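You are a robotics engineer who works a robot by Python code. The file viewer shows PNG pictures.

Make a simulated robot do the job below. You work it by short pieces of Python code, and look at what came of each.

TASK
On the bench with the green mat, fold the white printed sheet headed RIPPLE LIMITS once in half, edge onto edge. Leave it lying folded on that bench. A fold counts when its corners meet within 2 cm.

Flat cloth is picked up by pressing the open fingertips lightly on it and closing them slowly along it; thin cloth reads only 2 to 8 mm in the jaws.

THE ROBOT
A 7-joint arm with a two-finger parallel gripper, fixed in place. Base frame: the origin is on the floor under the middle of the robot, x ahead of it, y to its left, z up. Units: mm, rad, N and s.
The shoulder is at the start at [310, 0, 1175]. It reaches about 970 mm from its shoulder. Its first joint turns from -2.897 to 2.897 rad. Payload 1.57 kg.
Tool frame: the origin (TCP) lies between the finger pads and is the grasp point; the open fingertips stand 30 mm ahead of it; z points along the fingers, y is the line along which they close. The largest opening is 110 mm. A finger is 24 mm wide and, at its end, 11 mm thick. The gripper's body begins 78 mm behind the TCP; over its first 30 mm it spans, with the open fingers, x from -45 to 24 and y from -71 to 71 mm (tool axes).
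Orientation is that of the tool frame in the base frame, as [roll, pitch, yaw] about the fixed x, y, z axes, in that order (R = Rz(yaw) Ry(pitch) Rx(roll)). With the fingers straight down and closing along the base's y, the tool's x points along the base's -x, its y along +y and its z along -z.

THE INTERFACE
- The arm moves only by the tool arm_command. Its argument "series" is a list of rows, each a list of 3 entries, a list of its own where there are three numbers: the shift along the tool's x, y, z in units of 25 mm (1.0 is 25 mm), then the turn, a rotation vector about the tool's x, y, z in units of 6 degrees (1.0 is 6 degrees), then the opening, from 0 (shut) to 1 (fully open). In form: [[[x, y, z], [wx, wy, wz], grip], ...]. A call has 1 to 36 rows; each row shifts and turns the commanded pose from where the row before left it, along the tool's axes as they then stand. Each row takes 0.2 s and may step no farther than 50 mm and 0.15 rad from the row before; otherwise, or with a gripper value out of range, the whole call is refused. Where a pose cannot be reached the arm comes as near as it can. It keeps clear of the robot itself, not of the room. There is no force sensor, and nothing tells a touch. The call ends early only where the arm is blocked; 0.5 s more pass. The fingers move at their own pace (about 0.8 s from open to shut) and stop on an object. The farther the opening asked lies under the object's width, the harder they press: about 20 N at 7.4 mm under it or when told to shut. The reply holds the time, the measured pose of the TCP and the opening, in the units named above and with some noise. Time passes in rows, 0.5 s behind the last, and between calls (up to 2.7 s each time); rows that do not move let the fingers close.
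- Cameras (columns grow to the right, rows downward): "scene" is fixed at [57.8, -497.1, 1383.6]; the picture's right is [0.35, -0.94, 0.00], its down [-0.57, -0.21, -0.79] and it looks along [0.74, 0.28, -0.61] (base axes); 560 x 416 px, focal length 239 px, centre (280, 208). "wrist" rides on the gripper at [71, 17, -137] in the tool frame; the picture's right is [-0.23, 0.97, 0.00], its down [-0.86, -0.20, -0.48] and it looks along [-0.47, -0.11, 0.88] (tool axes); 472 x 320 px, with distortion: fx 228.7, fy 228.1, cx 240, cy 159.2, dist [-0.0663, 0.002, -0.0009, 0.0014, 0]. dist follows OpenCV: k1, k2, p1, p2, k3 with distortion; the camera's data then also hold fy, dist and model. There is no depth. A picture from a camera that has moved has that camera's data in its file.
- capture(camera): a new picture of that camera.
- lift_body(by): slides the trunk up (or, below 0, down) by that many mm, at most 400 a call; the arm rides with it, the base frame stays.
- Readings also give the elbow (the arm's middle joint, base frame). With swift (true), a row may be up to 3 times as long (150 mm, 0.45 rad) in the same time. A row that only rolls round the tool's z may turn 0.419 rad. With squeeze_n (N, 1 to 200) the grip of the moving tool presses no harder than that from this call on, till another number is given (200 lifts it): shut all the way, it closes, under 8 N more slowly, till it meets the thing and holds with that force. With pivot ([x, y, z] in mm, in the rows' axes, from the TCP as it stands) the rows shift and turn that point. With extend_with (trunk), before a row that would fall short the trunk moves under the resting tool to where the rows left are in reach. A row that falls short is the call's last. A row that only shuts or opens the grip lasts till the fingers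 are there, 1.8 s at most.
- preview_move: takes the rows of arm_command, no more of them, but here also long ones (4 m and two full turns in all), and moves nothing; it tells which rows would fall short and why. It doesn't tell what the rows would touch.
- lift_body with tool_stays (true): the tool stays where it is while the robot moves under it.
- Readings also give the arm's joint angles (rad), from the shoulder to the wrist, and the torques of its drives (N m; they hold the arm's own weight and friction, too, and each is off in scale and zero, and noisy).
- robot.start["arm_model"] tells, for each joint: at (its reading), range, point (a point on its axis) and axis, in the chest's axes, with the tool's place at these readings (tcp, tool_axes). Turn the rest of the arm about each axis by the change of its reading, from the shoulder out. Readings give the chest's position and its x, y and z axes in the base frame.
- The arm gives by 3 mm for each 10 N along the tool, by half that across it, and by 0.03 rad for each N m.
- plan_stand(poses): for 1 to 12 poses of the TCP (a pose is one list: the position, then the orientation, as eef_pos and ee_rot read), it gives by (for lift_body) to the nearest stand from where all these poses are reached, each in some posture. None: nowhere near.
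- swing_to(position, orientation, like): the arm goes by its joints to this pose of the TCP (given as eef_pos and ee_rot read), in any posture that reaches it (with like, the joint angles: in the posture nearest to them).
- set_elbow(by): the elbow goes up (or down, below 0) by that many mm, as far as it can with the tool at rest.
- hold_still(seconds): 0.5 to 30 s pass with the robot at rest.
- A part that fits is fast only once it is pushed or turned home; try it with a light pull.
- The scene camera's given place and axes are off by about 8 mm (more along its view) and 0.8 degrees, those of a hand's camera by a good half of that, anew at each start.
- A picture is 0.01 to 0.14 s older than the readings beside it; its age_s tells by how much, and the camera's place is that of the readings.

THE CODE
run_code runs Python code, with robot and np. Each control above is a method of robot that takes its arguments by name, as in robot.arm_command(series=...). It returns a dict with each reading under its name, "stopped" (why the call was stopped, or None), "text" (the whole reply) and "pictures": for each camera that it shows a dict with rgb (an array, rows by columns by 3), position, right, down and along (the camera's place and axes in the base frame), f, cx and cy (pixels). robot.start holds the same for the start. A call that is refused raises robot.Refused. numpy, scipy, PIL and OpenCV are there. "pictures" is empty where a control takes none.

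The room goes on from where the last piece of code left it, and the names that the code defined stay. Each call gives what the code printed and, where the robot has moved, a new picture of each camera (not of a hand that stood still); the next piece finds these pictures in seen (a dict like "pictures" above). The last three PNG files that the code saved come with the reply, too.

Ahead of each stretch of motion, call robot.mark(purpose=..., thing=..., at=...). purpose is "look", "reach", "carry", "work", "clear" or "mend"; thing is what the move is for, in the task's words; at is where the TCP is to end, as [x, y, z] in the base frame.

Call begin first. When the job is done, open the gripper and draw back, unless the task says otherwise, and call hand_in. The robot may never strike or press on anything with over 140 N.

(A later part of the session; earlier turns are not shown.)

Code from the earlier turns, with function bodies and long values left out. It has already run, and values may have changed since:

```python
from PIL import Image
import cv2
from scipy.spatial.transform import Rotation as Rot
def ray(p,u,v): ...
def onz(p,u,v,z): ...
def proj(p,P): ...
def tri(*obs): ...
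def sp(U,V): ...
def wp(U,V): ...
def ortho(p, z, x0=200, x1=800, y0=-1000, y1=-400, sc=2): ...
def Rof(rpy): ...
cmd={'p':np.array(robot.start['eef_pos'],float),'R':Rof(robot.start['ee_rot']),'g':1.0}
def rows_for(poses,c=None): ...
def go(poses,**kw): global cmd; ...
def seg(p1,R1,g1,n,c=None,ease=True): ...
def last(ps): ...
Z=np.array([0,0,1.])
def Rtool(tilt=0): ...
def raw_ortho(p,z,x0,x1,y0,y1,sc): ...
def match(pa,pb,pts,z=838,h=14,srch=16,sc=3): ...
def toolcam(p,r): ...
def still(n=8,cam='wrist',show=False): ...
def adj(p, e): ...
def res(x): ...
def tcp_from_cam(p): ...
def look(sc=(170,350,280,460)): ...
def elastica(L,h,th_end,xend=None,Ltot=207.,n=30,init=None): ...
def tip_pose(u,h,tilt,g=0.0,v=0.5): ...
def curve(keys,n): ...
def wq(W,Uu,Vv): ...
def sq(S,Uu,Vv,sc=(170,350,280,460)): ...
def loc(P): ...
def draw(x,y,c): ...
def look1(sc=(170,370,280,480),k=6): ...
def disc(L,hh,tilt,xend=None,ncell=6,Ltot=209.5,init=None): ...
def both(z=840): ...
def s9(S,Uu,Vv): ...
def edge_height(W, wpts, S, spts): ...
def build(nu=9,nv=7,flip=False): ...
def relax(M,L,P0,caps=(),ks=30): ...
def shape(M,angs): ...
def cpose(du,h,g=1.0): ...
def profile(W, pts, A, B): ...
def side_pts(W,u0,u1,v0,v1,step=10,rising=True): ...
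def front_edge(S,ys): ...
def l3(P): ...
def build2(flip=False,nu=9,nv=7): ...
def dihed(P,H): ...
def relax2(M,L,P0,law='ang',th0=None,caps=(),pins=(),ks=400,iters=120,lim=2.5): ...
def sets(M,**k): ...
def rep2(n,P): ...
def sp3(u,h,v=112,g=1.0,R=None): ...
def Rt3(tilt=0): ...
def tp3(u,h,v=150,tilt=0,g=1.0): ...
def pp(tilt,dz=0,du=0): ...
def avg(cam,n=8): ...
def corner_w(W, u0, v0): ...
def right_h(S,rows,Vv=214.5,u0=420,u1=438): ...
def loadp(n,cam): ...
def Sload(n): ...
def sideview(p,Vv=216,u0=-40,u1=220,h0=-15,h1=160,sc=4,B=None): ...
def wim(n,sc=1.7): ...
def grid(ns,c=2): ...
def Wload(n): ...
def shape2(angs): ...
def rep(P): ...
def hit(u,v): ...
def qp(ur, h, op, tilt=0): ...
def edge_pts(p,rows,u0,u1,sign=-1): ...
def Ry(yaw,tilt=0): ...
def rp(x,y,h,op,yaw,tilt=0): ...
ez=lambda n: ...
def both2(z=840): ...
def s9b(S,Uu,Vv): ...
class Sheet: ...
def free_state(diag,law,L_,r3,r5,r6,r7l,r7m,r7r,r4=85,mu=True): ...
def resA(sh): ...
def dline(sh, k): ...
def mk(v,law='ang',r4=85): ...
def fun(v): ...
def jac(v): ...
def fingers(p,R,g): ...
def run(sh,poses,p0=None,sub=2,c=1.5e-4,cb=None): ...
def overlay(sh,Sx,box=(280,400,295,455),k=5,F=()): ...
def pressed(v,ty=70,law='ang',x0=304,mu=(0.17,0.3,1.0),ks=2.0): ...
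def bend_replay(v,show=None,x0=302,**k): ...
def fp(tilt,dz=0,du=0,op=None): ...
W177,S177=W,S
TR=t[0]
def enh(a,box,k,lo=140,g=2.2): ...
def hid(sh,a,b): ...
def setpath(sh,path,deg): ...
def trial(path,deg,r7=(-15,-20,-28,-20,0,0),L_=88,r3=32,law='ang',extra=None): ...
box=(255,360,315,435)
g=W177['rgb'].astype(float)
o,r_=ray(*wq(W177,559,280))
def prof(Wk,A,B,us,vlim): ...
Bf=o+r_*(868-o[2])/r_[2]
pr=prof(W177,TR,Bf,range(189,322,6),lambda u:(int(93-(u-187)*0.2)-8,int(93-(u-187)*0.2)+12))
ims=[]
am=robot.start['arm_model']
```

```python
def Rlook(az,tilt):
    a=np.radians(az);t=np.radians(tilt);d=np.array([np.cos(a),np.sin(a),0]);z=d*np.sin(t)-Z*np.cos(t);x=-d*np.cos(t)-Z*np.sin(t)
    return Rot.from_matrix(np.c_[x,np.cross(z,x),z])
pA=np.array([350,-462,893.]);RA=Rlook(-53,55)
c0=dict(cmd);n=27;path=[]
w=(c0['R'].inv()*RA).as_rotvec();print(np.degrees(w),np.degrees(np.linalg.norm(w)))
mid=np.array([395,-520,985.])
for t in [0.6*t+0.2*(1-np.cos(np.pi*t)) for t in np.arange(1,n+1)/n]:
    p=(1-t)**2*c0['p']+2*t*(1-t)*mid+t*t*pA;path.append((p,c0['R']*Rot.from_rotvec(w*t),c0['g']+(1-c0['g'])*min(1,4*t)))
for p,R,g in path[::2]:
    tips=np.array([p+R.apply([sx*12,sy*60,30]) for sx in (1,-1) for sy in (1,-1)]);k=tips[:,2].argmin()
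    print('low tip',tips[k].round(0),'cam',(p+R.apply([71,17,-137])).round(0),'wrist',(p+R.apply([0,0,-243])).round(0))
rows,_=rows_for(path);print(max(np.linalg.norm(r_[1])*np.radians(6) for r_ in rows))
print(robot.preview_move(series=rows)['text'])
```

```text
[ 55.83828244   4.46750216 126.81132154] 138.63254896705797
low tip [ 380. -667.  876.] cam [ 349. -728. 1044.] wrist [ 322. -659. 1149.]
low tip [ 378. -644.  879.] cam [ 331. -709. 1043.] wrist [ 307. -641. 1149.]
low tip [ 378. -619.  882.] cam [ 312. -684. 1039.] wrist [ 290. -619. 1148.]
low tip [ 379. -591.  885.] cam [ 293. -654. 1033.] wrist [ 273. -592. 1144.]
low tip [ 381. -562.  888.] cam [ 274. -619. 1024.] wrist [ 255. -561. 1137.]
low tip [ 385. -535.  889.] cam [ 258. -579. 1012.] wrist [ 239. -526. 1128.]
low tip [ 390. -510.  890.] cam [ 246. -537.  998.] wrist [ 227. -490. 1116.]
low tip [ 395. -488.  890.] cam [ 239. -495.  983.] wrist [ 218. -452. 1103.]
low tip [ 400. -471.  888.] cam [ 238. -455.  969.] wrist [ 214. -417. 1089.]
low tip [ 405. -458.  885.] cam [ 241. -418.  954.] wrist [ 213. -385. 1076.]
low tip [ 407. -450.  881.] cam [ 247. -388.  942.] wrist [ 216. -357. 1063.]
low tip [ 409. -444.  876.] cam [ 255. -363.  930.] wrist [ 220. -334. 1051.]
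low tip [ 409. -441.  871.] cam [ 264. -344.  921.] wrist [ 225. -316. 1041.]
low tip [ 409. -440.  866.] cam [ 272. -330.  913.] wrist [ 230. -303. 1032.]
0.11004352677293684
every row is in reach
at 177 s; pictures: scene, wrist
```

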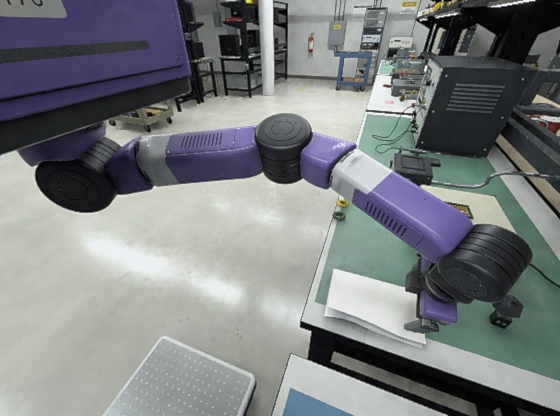

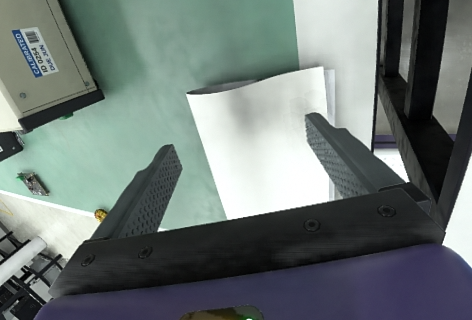

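```python
mid=np.array([400,-535,1015.]);path=[];n=24
for t in [0.6*t+0.2*(1-np.cos(np.pi*t)) for t in np.arange(1,n+1)/n]:
    p=(1-t)**2*c0['p']+2*t*(1-t)*mid+t*t*pA;path.append((p,c0['R']*Rot.from_rotvec(w*t),c0['g']+(1-c0['g'])*min(1,4*t)))
robot.mark(purpose="look",thing="gap between the layers of the RIPPLE LIMITS sheet",at=[float(x) for x in pA])
r=go(path)
W,S=both();WA=avg('wrist',10)
Image.fromarray(WA['rgb'][::-1,::-1]).resize((472*3,320*3),Image.BICUBIC).save('a.png')
```

```text
clock: 182.8
eef_pos: [349.2, -461.5, 892.4]
ee_rot: [-3.137, 0.961, 2.221]
opening: 109.9
joint angles: [1.018, 1.871, 2.283, 2.375, 2.435, 1.695, 0.492]
joint torques: [2.94, 16.64, -5.29, -0.78, 0.48, 1.21, -0.06]
elbow: [479.5, -332.0, 1260.6]
joints allow a turn about the tool's z of: [0.698, -4.014]
trunk travel left (down, up): [-350.0, 260.0]
chest position: [311.8, -0.6, 1171.0]
chest axes: [[1.0, 0.0, -0.0003], [0.0, 1.0, 0.0007], [0.0003, -0.0007, 1.0]]
stopped None cmd [ 350. -462.  893.] err [-0.8  0.5 -0.6] rot err [-0.0024  0.0015  0.0007]
at 183 s; pictures: scene, wrist, s1.png, os.png, a.png
```

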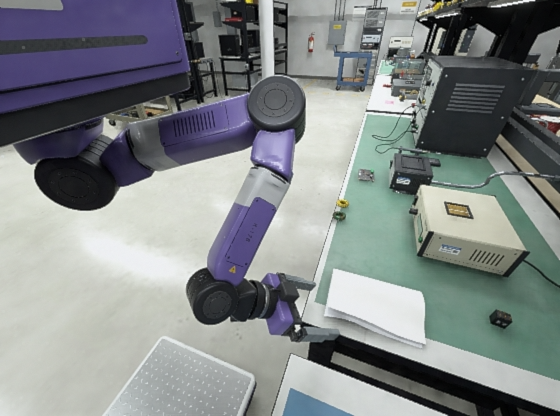

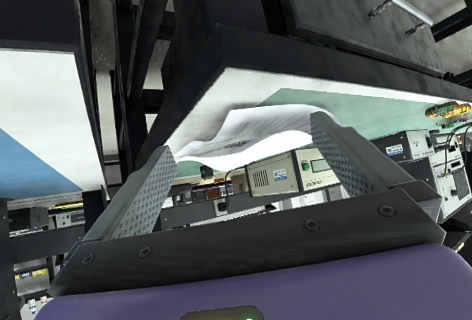

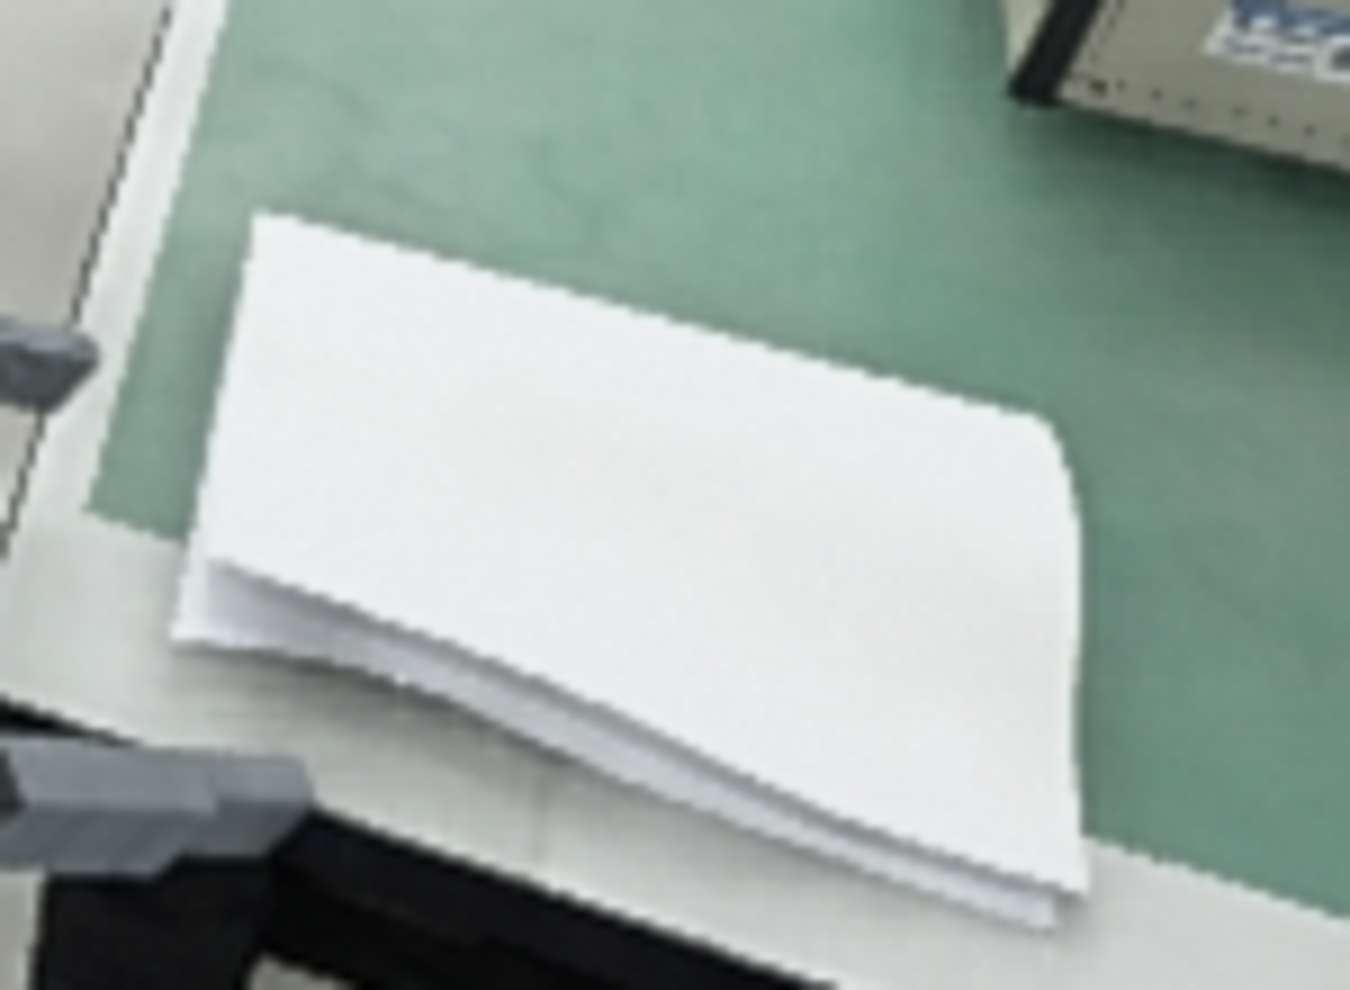

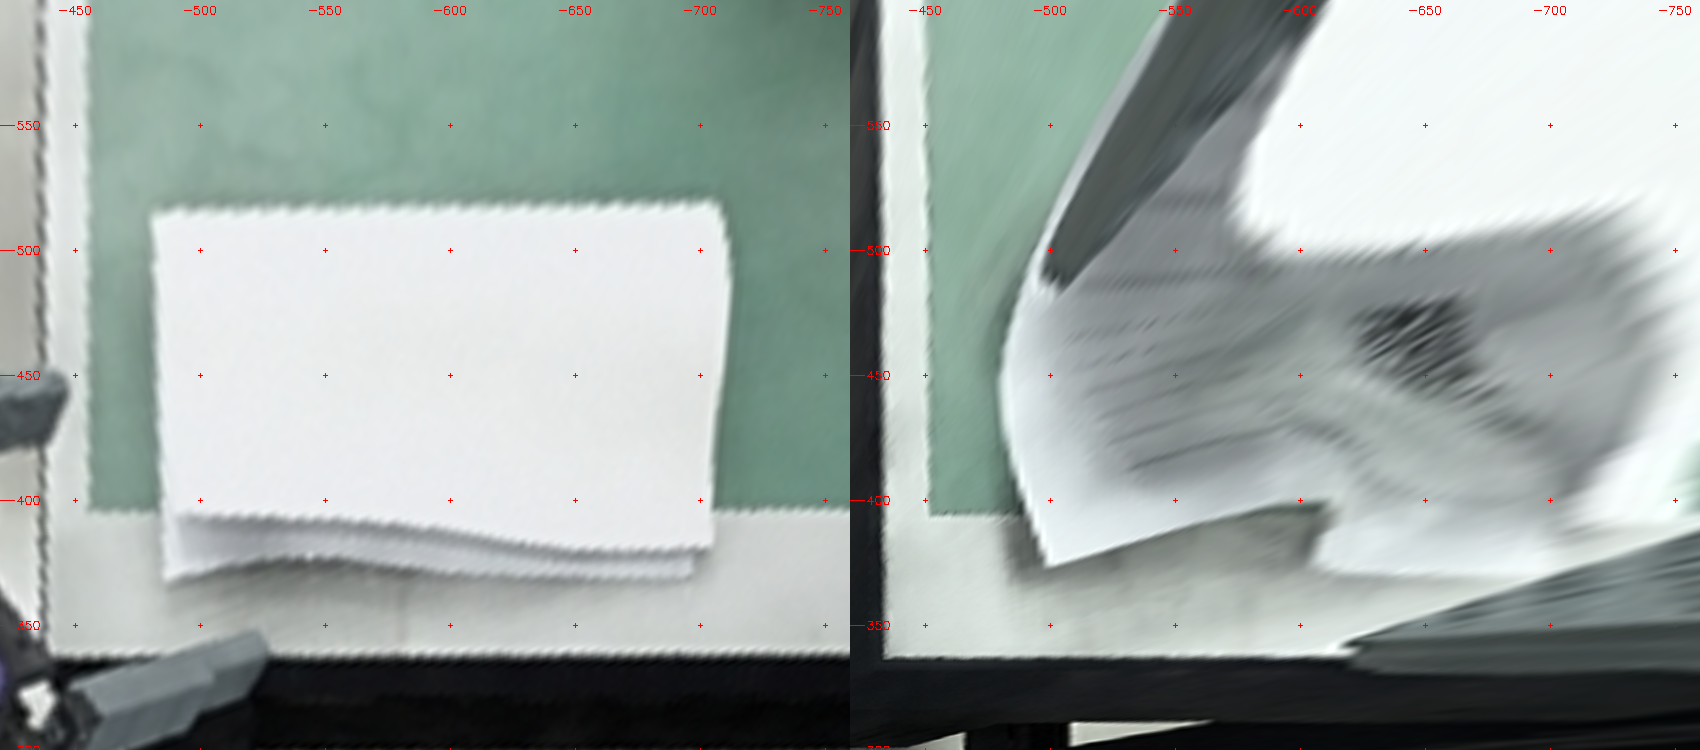

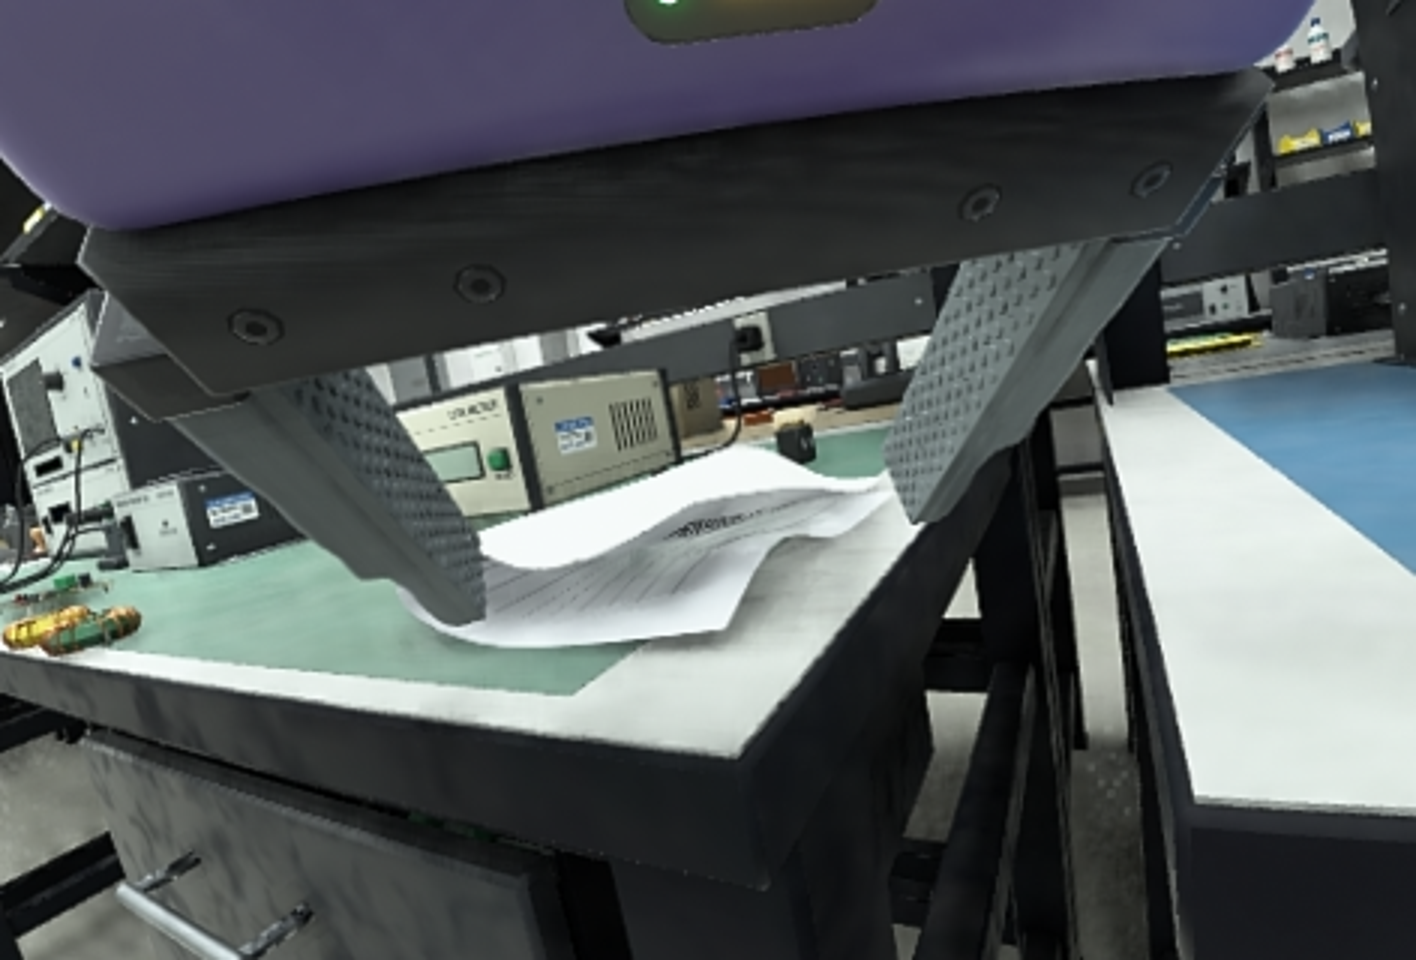

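```python
WA=avg('wrist',16);S183=avg('scene',10)
im=WA['rgb'][::-1,::-1]
Image.fromarray(im[140:225,125:305]).resize((180*9,85*9),Image.LANCZOS).save('a.png')
Image.fromarray(np.clip((im[155:205,170:300].astype(float)-110)*2.2,0,255).astype(np.uint8)).resize((130*12,50*12),Image.LANCZOS).save('b.png')
def wa(u,v): return (WA,471-((u+.5)/3-.5),319-((v+.5)/3-.5))   # pixels of the upright 3x picture
t=tri(wa(727,628),s9(S183,171,641));print('lower left',t[0].round(1),t[1])
for q in [(700,500),(690,506),(710,496)]:
    t=tri(wa(*q),s9(S183,213,556));print('top left?',q,t[0].round(1),t[1])
print(WA['position'])
```

```text
lower left [ 364.4 -485.9  845.4] [0.2, 0.2]
top left? (700, 500) [ 369.2 -491.8  881. ] [0.2, 0.2]
top left? (690, 506) [ 371.5 -491.4  879.2] [0.9, 0.9]
top left? (710, 496) [ 367.2 -492.2  882.3] [1.3, 1.3]
[ 271.16767788 -328.68112784  908.77242025]
at 183 s; pictures: a.png, b.png
```

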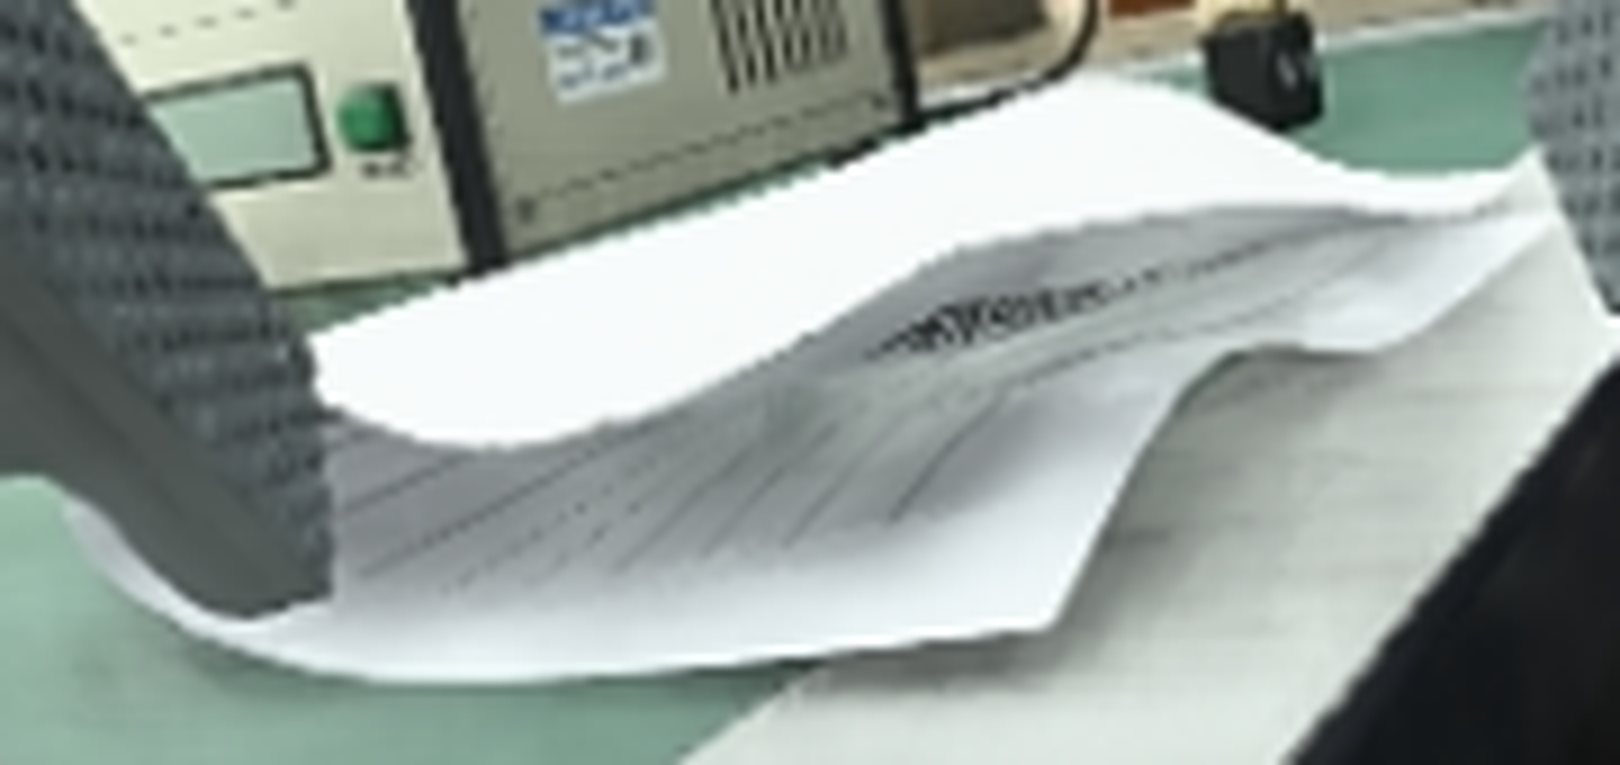

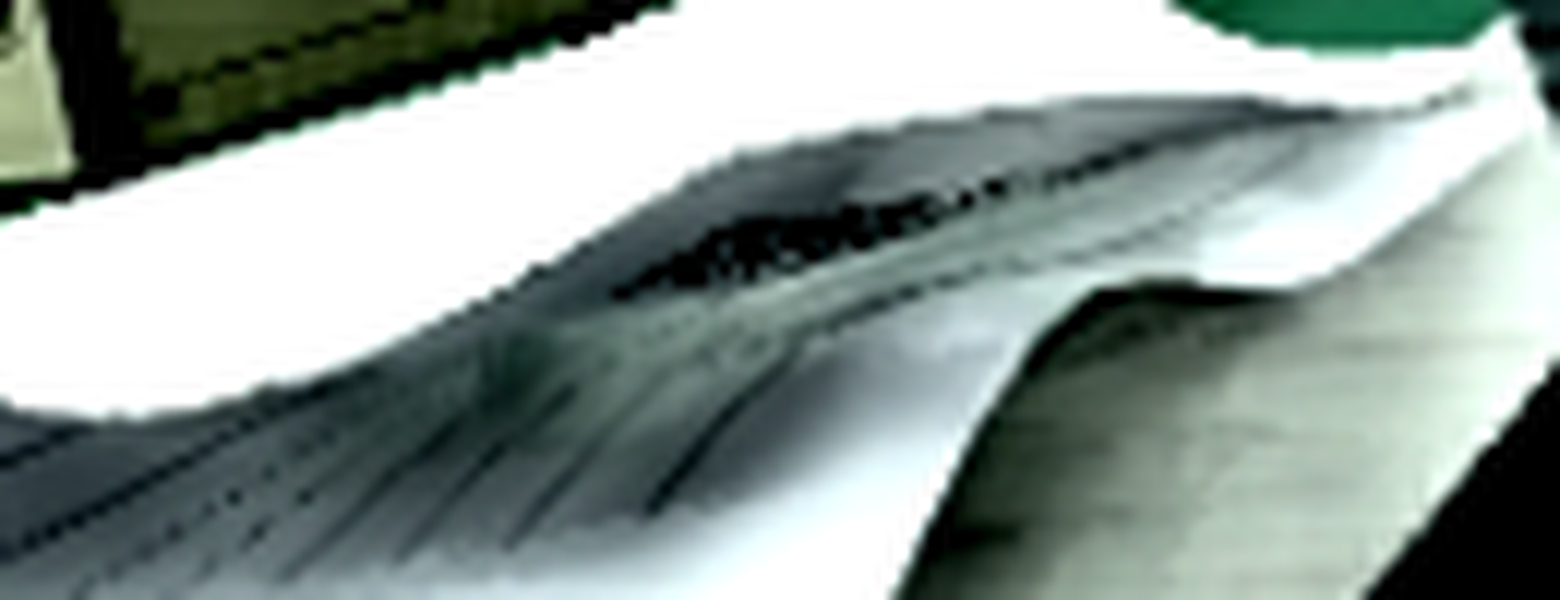

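```python
for z in (850,855,860,865): print(z,onz(*wa(125*3+790/3,140*3+380/3),z).round(0))
class Sheet2(Sheet):
    tie=None
    def pairs(s):
        if not hasattr(s,'Bt'):
            m=(s.B@s.X)[:,0];sel=np.where((m>139.7+s.a*0.9))[0];sel=sel[np.isin(np.round(s.B[sel].max(1),3),(1,0.5))&((s.B[sel]>0).sum(1)<3)];s.Bt=s.B[sel];s.Tl=s.T[(s.T//s.nv).max(1)<=4]
        Q=s.Bt@s.P;A,B,C=[s.P[s.Tl[:,k],:2] for k in range(3)];den=np.cross(B-A,C-A);q=Q[:,None,:2]-A
        b=np.cross(q,(C-A)[None])/den;c=np.cross((B-A)[None],q)/den;ok=(b>=-1e-6)&(c>=-1e-6)&(b+c<=1+1e-6)&((s.Tl//s.nv).max(1)<=3)[None];rows=[]
        for i in np.where(ok.any(1))[0]:
            k=ok[i].argmax();r=s.Bt[i].copy();r[s.Tl[k]]-=[1-b[i,k]-c[i,k],b[i,k],c[i,k]];rows.append(r)
        s.Bp=np.array(rows).reshape(-1,s.n)
    def step(s,*a,**k): s.pairs();return super().step(*a,**k)
    def f(s,P,F,P0,fr,c,hess):
        r=super().f(P,F,P0,fr,c,hess);d=s.Bp@P[:,2]-1.6;m=d<0;e=.5*0.02*d[m]@d[m]
        if s.tie is not None: dv=s.tie@P-[0,0,1.5];e+=.5*0.01*dv@dv
        if not hess: return r+e
        e0,g,Hh=r;g=g.reshape(-1,3);g[:,2]+=0.02*s.Bp[m].T@d[m];Hh[2::3,2::3]+=0.02*s.Bp[m].T@s.Bp[m]
        if s.tie is not None: g+=0.01*np.outer(s.tie,dv);Hh+=0.01*np.kron(np.outer(s.tie,s.tie),np.eye(3))
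        return e0+e,g.ravel(),Hh
def bary(sh,u,v):
    X=sh.X[:,:2];p=np.array([u,-v]);r=np.zeros(sh.n)
    for t in sh.T:
        b=np.linalg.solve(np.r_[X[t].T,np.ones((1,3))],np.r_[p,1])
        if (b>-1e-9).all(): r[t]=b;return r
def trial2(tie,deg,r7=(-10,-15,-28,-20,0,0),L_=88,r3=32,path=[(8,4),(7,3),(6,2),(6,1),(6,0)],du=8,dv=3):
    sh=Sheet2(2,L=L_);sh.init([0,0,5,52,178,190,200,185],368,-484);sh.mu=(0.17,0.05,1);sh.ty=9
    sh.sets(r3=r3,r4=85,r5=5,r6=5,r7=np.array(r7));setpath(sh,path,deg)
    if tie: sh.tie=bary(sh,279.4-tie[0],tie[1])-bary(sh,tie[0]+du,tie[1]+dv)
    sh.settle(n=40,c=1e-5,tol=0.02);print(tie,deg,sh.rep(),'lower',sh.G()[0,:,2].round(0));return sh
import warnings;warnings.filterwarnings('ignore')
ims=[]
for tie,deg in (((70,72),0),((70,72),-30),((35,72),0),((35,72),-30)):
    sh=trial2(tie,deg);ims.append(overlay(sh,S183,box,6))
Image.fromarray(np.vstack([np.hstack(ims[:2]),np.hstack(ims[2:])])).save('a.png')
```

```text
850 [ 450. -567.  850.]
855 [ 435. -547.  855.]
860 [ 419. -527.  860.]
865 [ 404. -506.  865.]
(70, 72) 0 L [ 1. -1.  2.] 2.5 R [ 2. -1.  7.] 7.4 edge [3. 4. 6. 3. 3. 5. 8.] | (70,1) (105,1) (134,20) (103,34) (68,31) (36,18) (2,8) lower [1. 1. 1. 1. 1. 1. 1.]
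(70, 72) -30 L [ 2. -2.  7.] 7.6 R [-0. -0. 12.] 12.0 edge [ 8. 10. 11.  9.  3.  8. 13.] | (70,1) (105,1) (133,22) (101,36) (66,35) (33,23) (-0,13) lower [1. 2. 3. 2. 1. 1. 1.]
(35, 72) 0 L [ 3. -2.  2.] 4.0 R [ 3. -1.  6.] 7.0 edge [3. 3. 3. 3. 3. 5. 7.] | (70,1) (105,1) (133,21) (102,37) (68,34) (36,19) (3,7) lower [1. 1. 1. 1. 1. 1. 1.]
(35, 72) -30 L [ 1. -3.  2.] 3.6 R [ 2. -2. 12.] 11.9 edge [ 3.  4.  6.  8.  3.  8. 12.] | (70,1) (105,1) (132,23) (101,39) (66,40) (34,27) (2,12) lower [1. 2. 3. 2. 1. 1. 1.]
at 183 s; pictures: a.png
```

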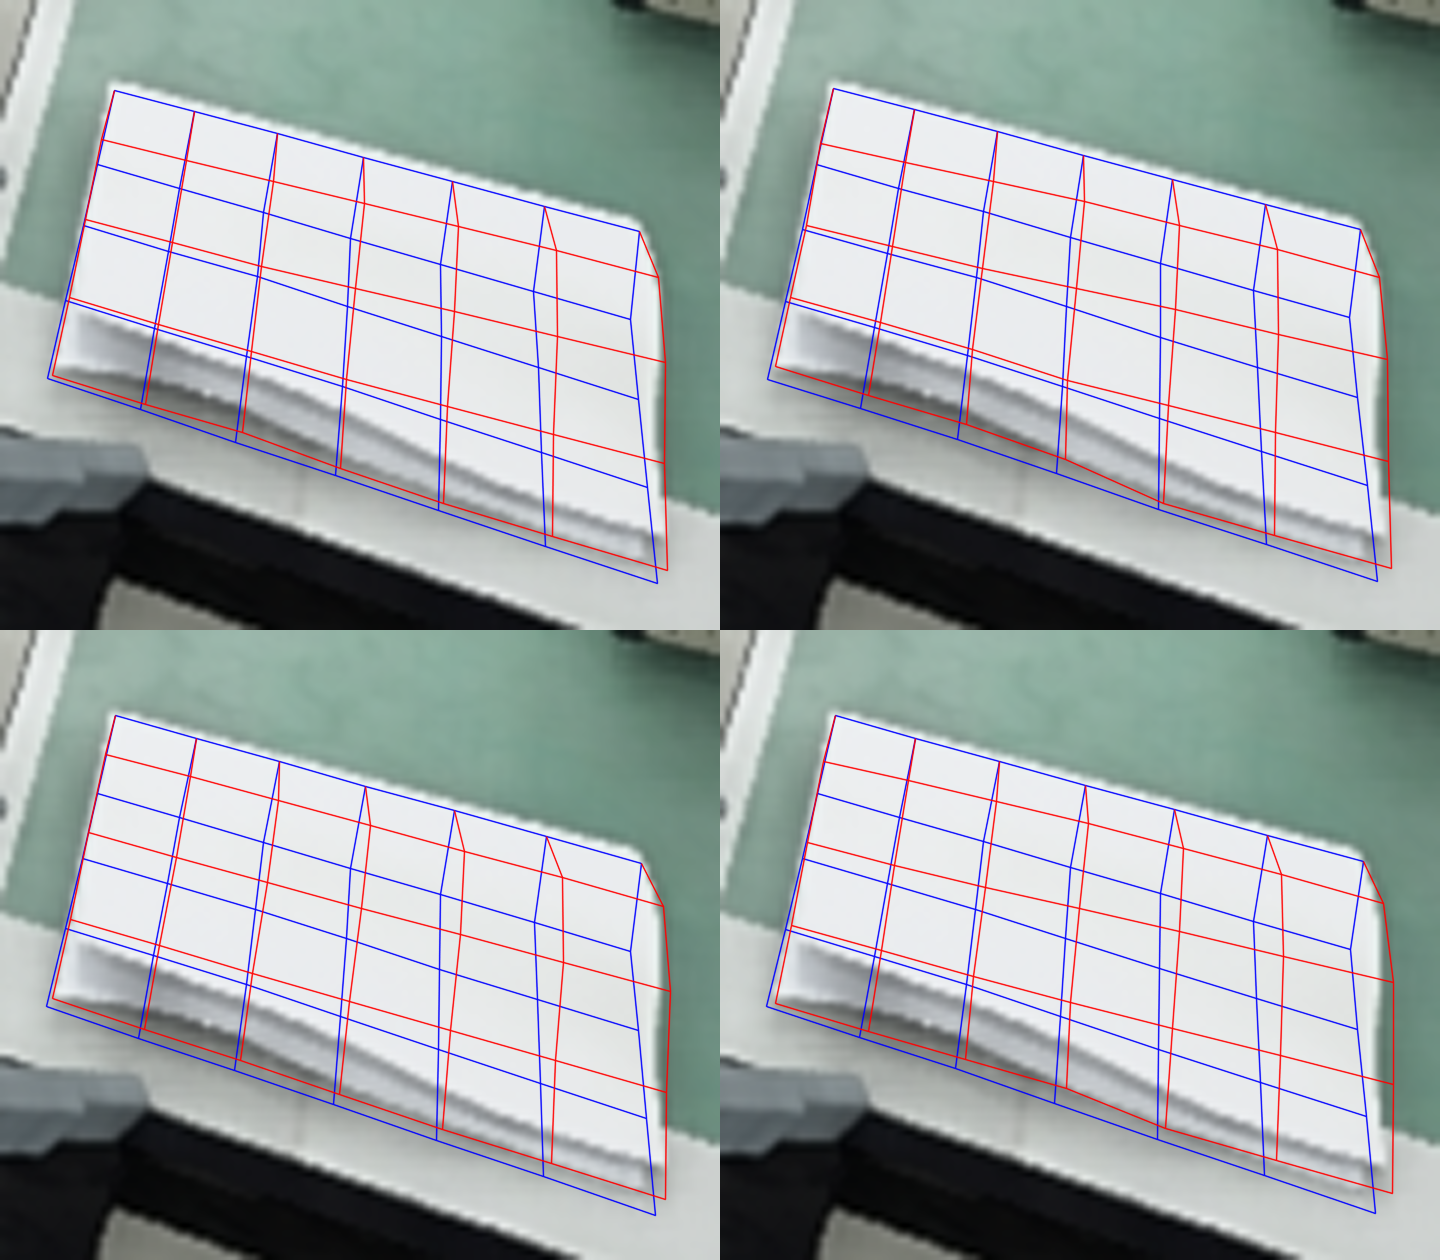

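```python
FL=Rot.from_rotvec([0,0,np.pi])
def rq(*a,**k): p,R,g=rp(*a,**k);return (p,R*FL,g)
x0s=368.;ys=-575.
a=rq(x0s+109-5,ys,56,86,0)
c0=dict(cmd);w=(c0['R'].inv()*a[1]).as_rotvec();print(np.degrees(w))
mid=np.array([385,-500,945.]);path=[];n=14
for t in [0.6*t+0.2*(1-np.cos(np.pi*t)) for t in np.arange(1,n+1)/n]:
    p=(1-t)**2*c0['p']+2*t*(1-t)*mid+t*t*a[0];path.append((p,c0['R']*Rot.from_rotvec(w*t),1+(a[2]-1)*t))
arc=[(109,47),(109.5,39),(110,32),(111.5,26),(113.5,20),(115.5,15),(117,10.5),(118.3,6.5),(119,3),(119,0.7),(119,-1)]
path+=[rq(x0s+u-5,ys,h,86,0) for u,h in arc]
for p,R,g in path[:15]:
    print([np.array([p+R.apply([sx*12,sy*(g*55+5),30]) for sx in (1,-1)]).T.round(0).tolist() for sy in (-1,1)])
rows,_=rows_for(path);print(max(np.linalg.norm(r_[1])*np.radians(6) for r_ in rows))
ext=[rq(x0s+114,ys,-1,100,0,t) for t in (8,16,23)]
print(robot.preview_move(series=rows_for(path+ext)[0])['text'])
```

```text
[17.73885419 53.01584676 34.07602184]
[[[315.0, 323.0], [-513.0, -525.0], [869.0, 888.0]], [[412.0, 420.0], [-445.0, -457.0], [871.0, 890.0]]]
[[[317.0, 325.0], [-515.0, -528.0], [873.0, 891.0]], [[415.0, 424.0], [-450.0, -464.0], [876.0, 894.0]]]
[[[321.0, 328.0], [-516.0, -531.0], [877.0, 894.0]], [[420.0, 428.0], [-457.0, -472.0], [882.0, 899.0]]]
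[[[324.0, 332.0], [-519.0, -535.0], [881.0, 897.0]], [[425.0, 432.0], [-465.0, -481.0], [887.0, 903.0]]]
[[[329.0, 336.0], [-521.0, -539.0], [884.0, 899.0]], [[430.0, 437.0], [-474.0, -492.0], [892.0, 907.0]]]
[[[334.0, 341.0], [-525.0, -544.0], [888.0, 901.0]], [[436.0, 442.0], [-484.0, -503.0], [896.0, 909.0]]]
[[[340.0, 346.0], [-529.0, -549.0], [891.0, 902.0]], [[442.0, 448.0], [-494.0, -515.0], [899.0, 911.0]]]
[[[346.0, 351.0], [-533.0, -555.0], [893.0, 902.0]], [[448.0, 453.0], [-505.0, -527.0], [901.0, 911.0]]]
[[[352.0, 356.0], [-538.0, -560.0], [895.0, 902.0]], [[454.0, 458.0], [-517.0, -539.0], [902.0, 910.0]]]
[[[359.0, 362.0], [-543.0, -566.0], [896.0, 902.0]], [[459.0, 462.0], [-527.0, -551.0], [902.0, 908.0]]]
[[[365.0, 367.0], [-548.0, -572.0], [897.0, 901.0]], [[465.0, 467.0], [-538.0, -561.0], [901.0, 905.0]]]
[[[371.0, 372.0], [-554.0, -578.0], [897.0, 899.0]], [[469.0, 471.0], [-547.0, -571.0], [900.0, 902.0]]]
[[[376.0, 377.0], [-559.0, -583.0], [896.0, 898.0]], [[473.0, 474.0], [-556.0, -580.0], [898.0, 899.0]]]
[[[381.0, 381.0], [-563.0, -587.0], [896.0, 896.0]], [[477.0, 477.0], [-563.0, -587.0], [896.0, 896.0]]]
[[[381.0, 381.0], [-563.0, -587.0], [887.0, 887.0]], [[477.0, 477.0], [-563.0, -587.0], [887.0, 887.0]]]
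0.09982725808040713
every row is in reach
at 183 s; pictures: scene, wrist
```

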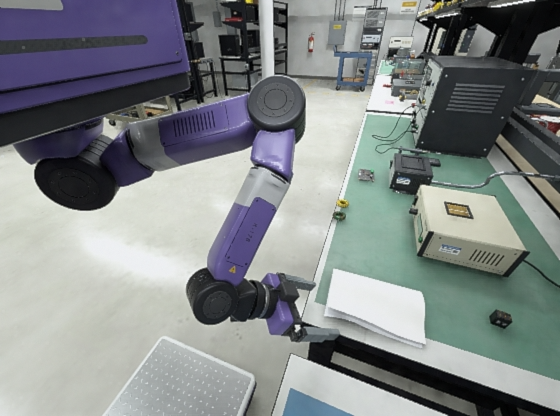

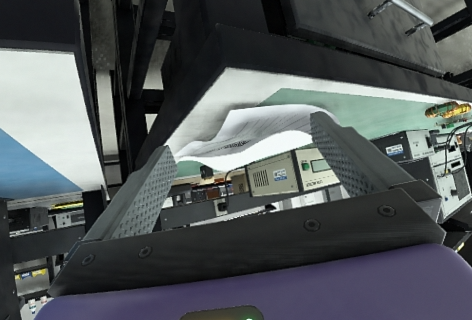

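```python
robot.mark(purpose="mend",thing="snag between the layers of the RIPPLE LIMITS sheet",at=[float(x) for x in path[-1][0]])
r=go(path)
W,S=both()
```

```text
clock: 188.0
eef_pos: [440.5, -574.9, 871.3]
ee_rot: [-3.14, 0.005, 1.57]
opening: 86.2
joint angles: [0.709, 1.691, 1.887, 1.447, 1.407, 1.271, 2.601]
joint torques: [2.3, 18.37, -7.4, -2.77, 0.07, 0.1, 0.01]
elbow: [574.9, -274.7, 1205.9]
joints allow a turn about the tool's z of: [0.349, -5.76]
trunk travel left (down, up): [-350.0, 260.0]
chest position: [310.7, -1.6, 1173.2]
chest axes: [[1.0, 0.0, -0.0004], [0.0, 1.0, 0.0007], [0.0004, -0.0007, 1.0]]
stopped None cmd [ 439. -575.  869.] err [1.5 0.1 2.3] rot err [-0.005   0.0016 -0.0008]
at 188 s; pictures: scene, wrist, w1.png, s1.png, os.png
```

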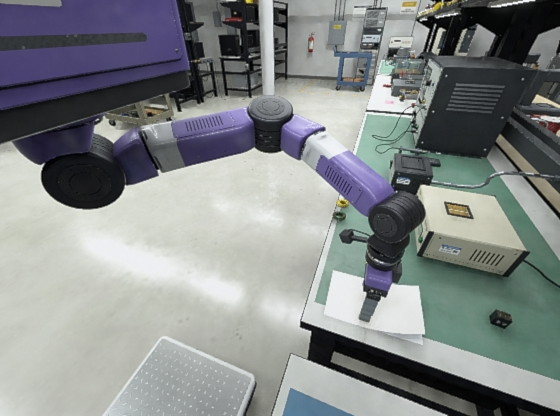

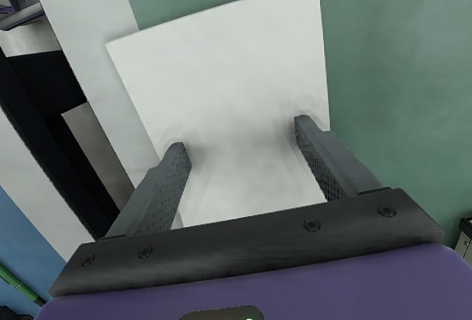

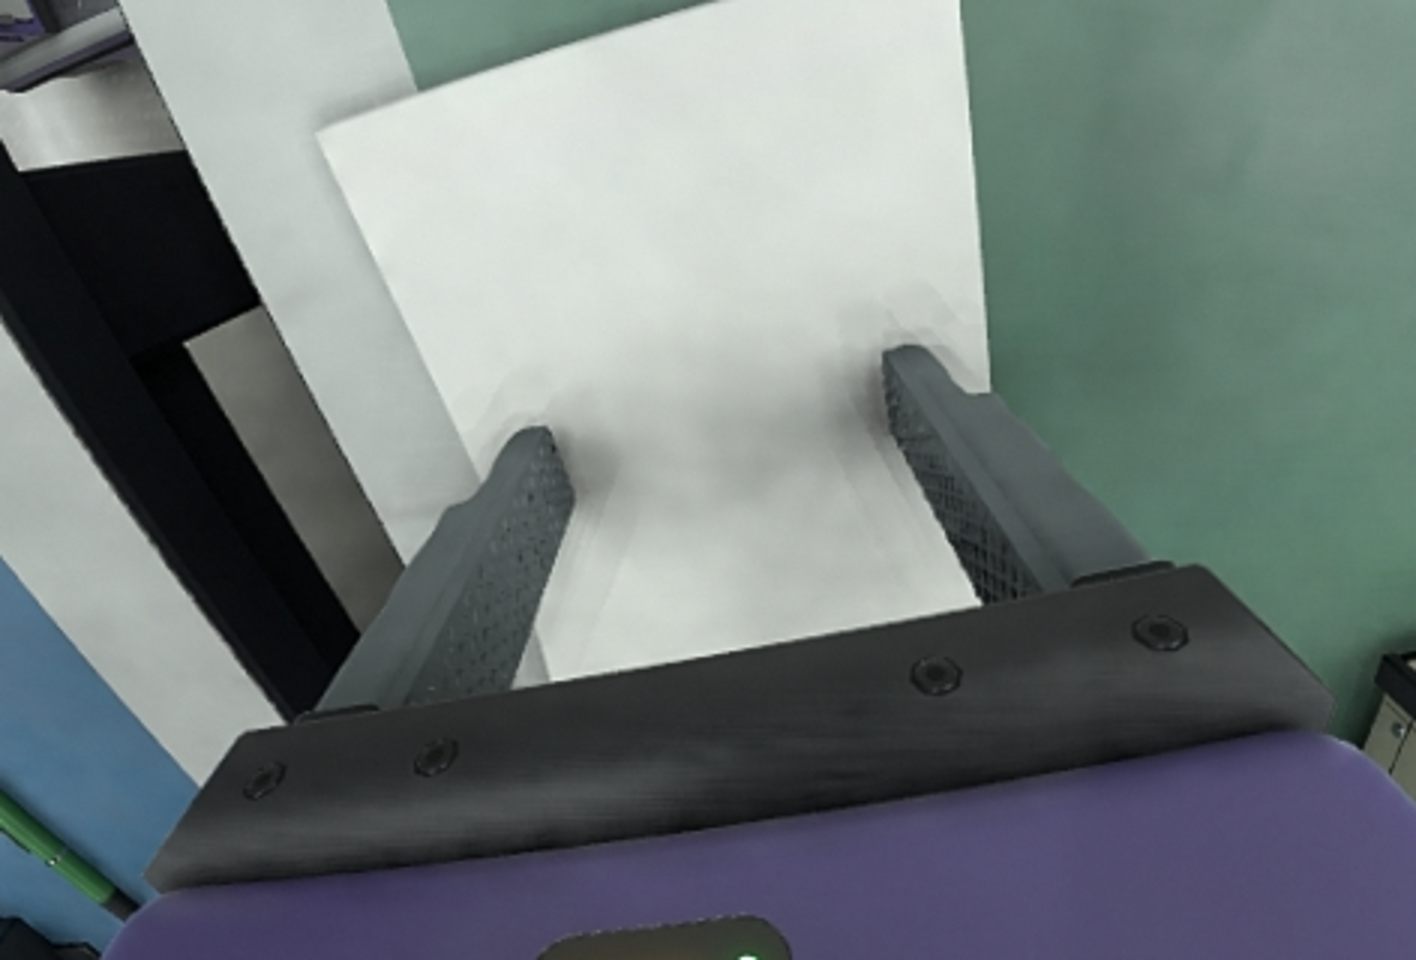

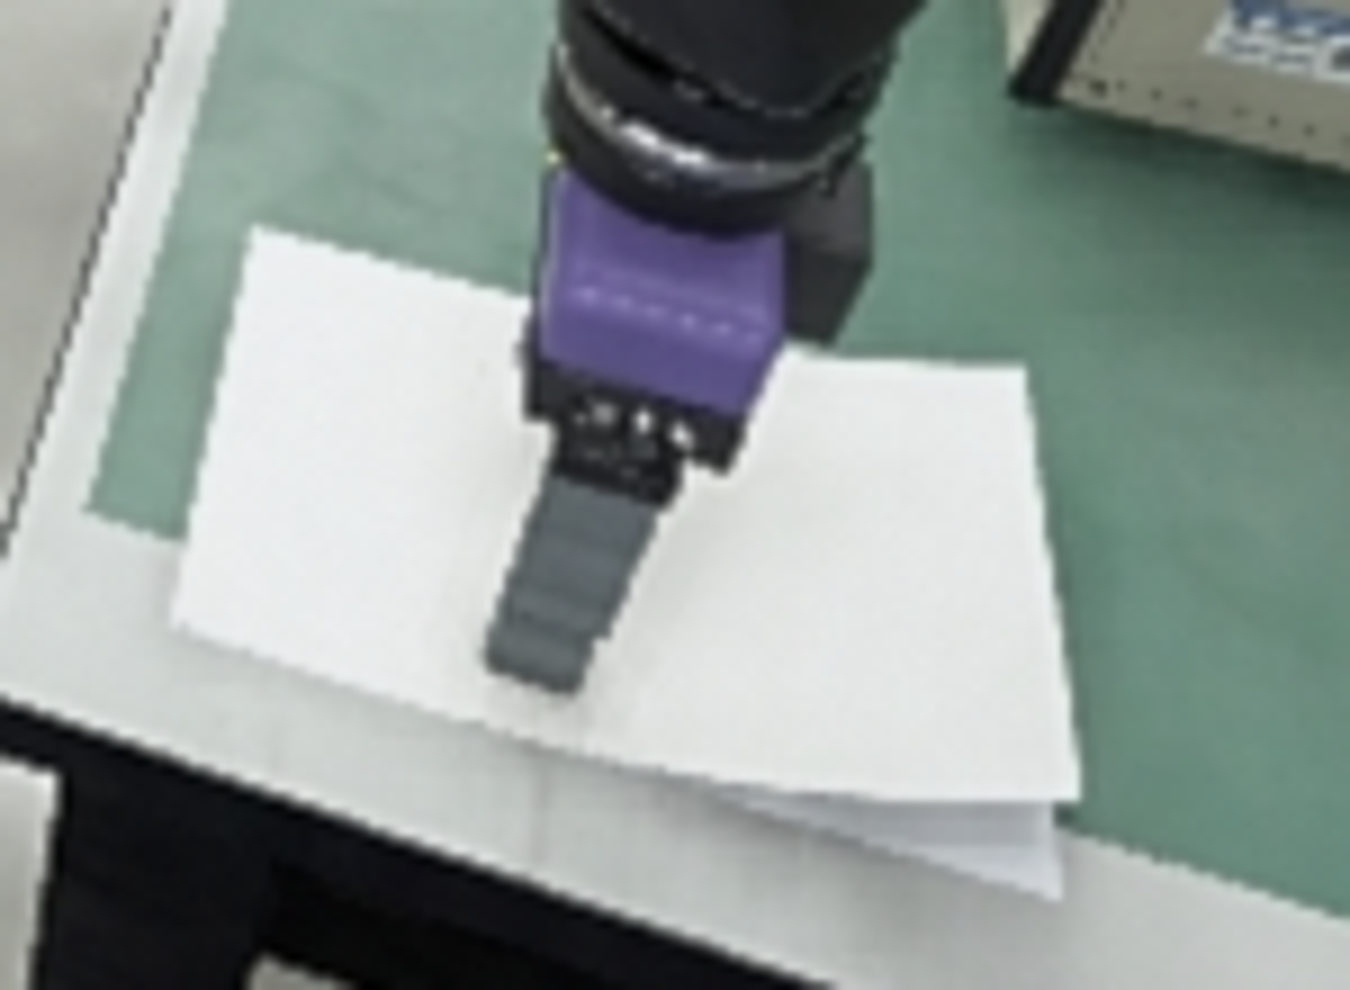

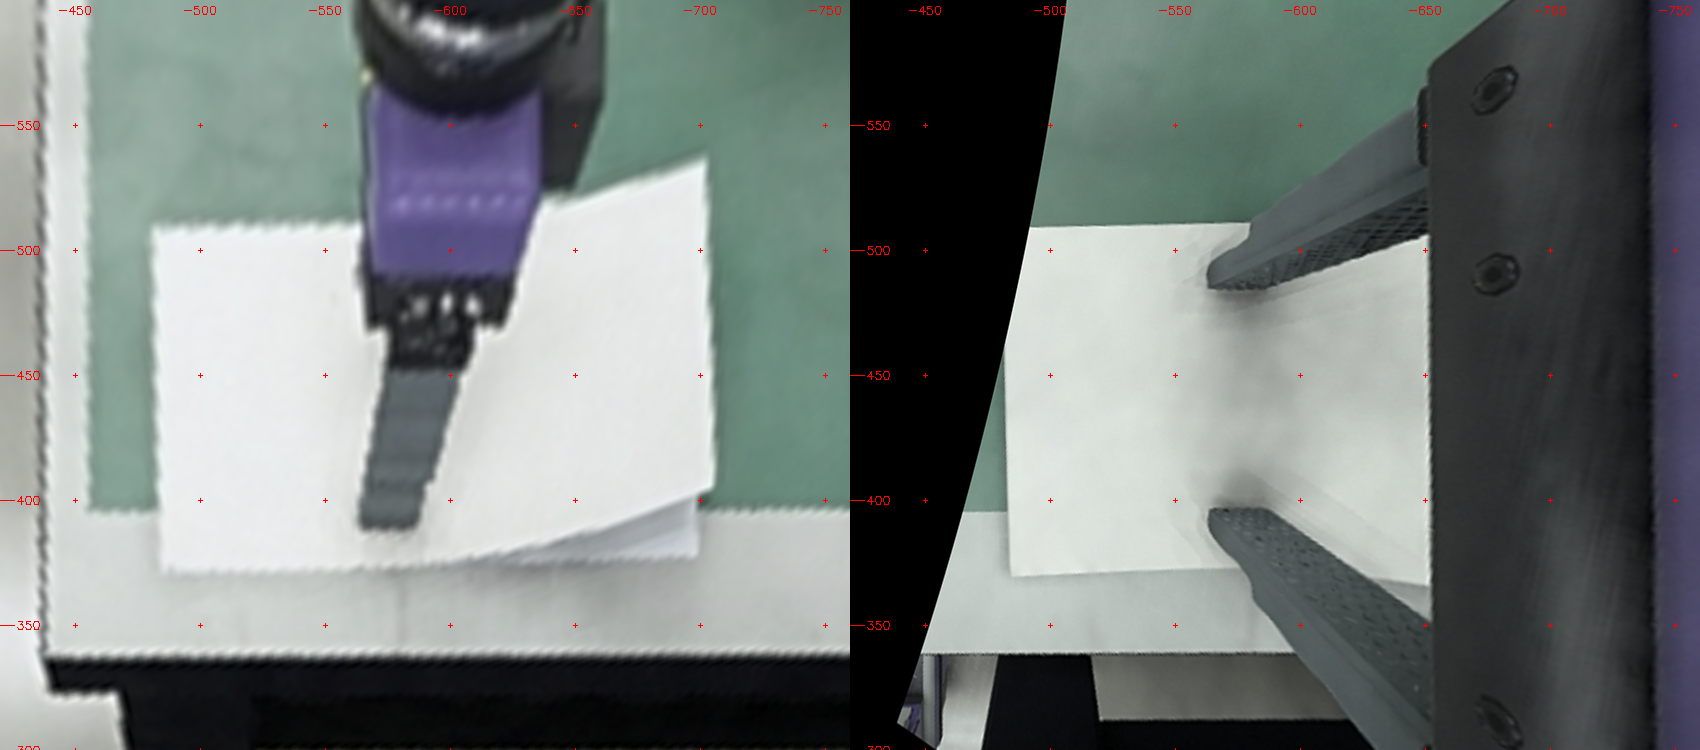

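```python
W188,S188=avg('wrist'),avg('scene')
path=[rq(x0s+114+d,ys,-1,o,0) for o,d in ((89.5,0.8),(93,1.6),(96.5,2.4),(100,3.2))]
robot.mark(purpose="mend",thing="snag between the layers of the RIPPLE LIMITS sheet",at=[float(x) for x in path[-1][0]])
r=go(path)
W,S=both()
```

```text
clock: 190.0
eef_pos: [437.8, -574.3, 870.3]
ee_rot: [3.141, 0.003, 1.572]
opening: 98.5
joint angles: [0.714, 1.693, 1.887, 1.449, 1.407, 1.274, 2.592]
joint torques: [2.55, 18.9, -6.82, -1.57, -0.27, 0.05, -0.05]
elbow: [575.5, -274.4, 1209.7]
joints allow a turn about the tool's z of: [0.349, -5.76]
trunk travel left (down, up): [-350.0, 260.0]
chest position: [310.7, -1.5, 1173.1]
chest axes: [[1.0, 0.0, -0.0004], [0.0, 1.0, 0.0007], [0.0004, -0.0007, 1.0]]
stopped None cmd [ 435.2 -575.   869. ] err [2.6 0.7 1.3] rot err [-0.003  -0.0006  0.0012]
at 190 s; pictures: scene, wrist, w1.png, s1.png, os.png
```

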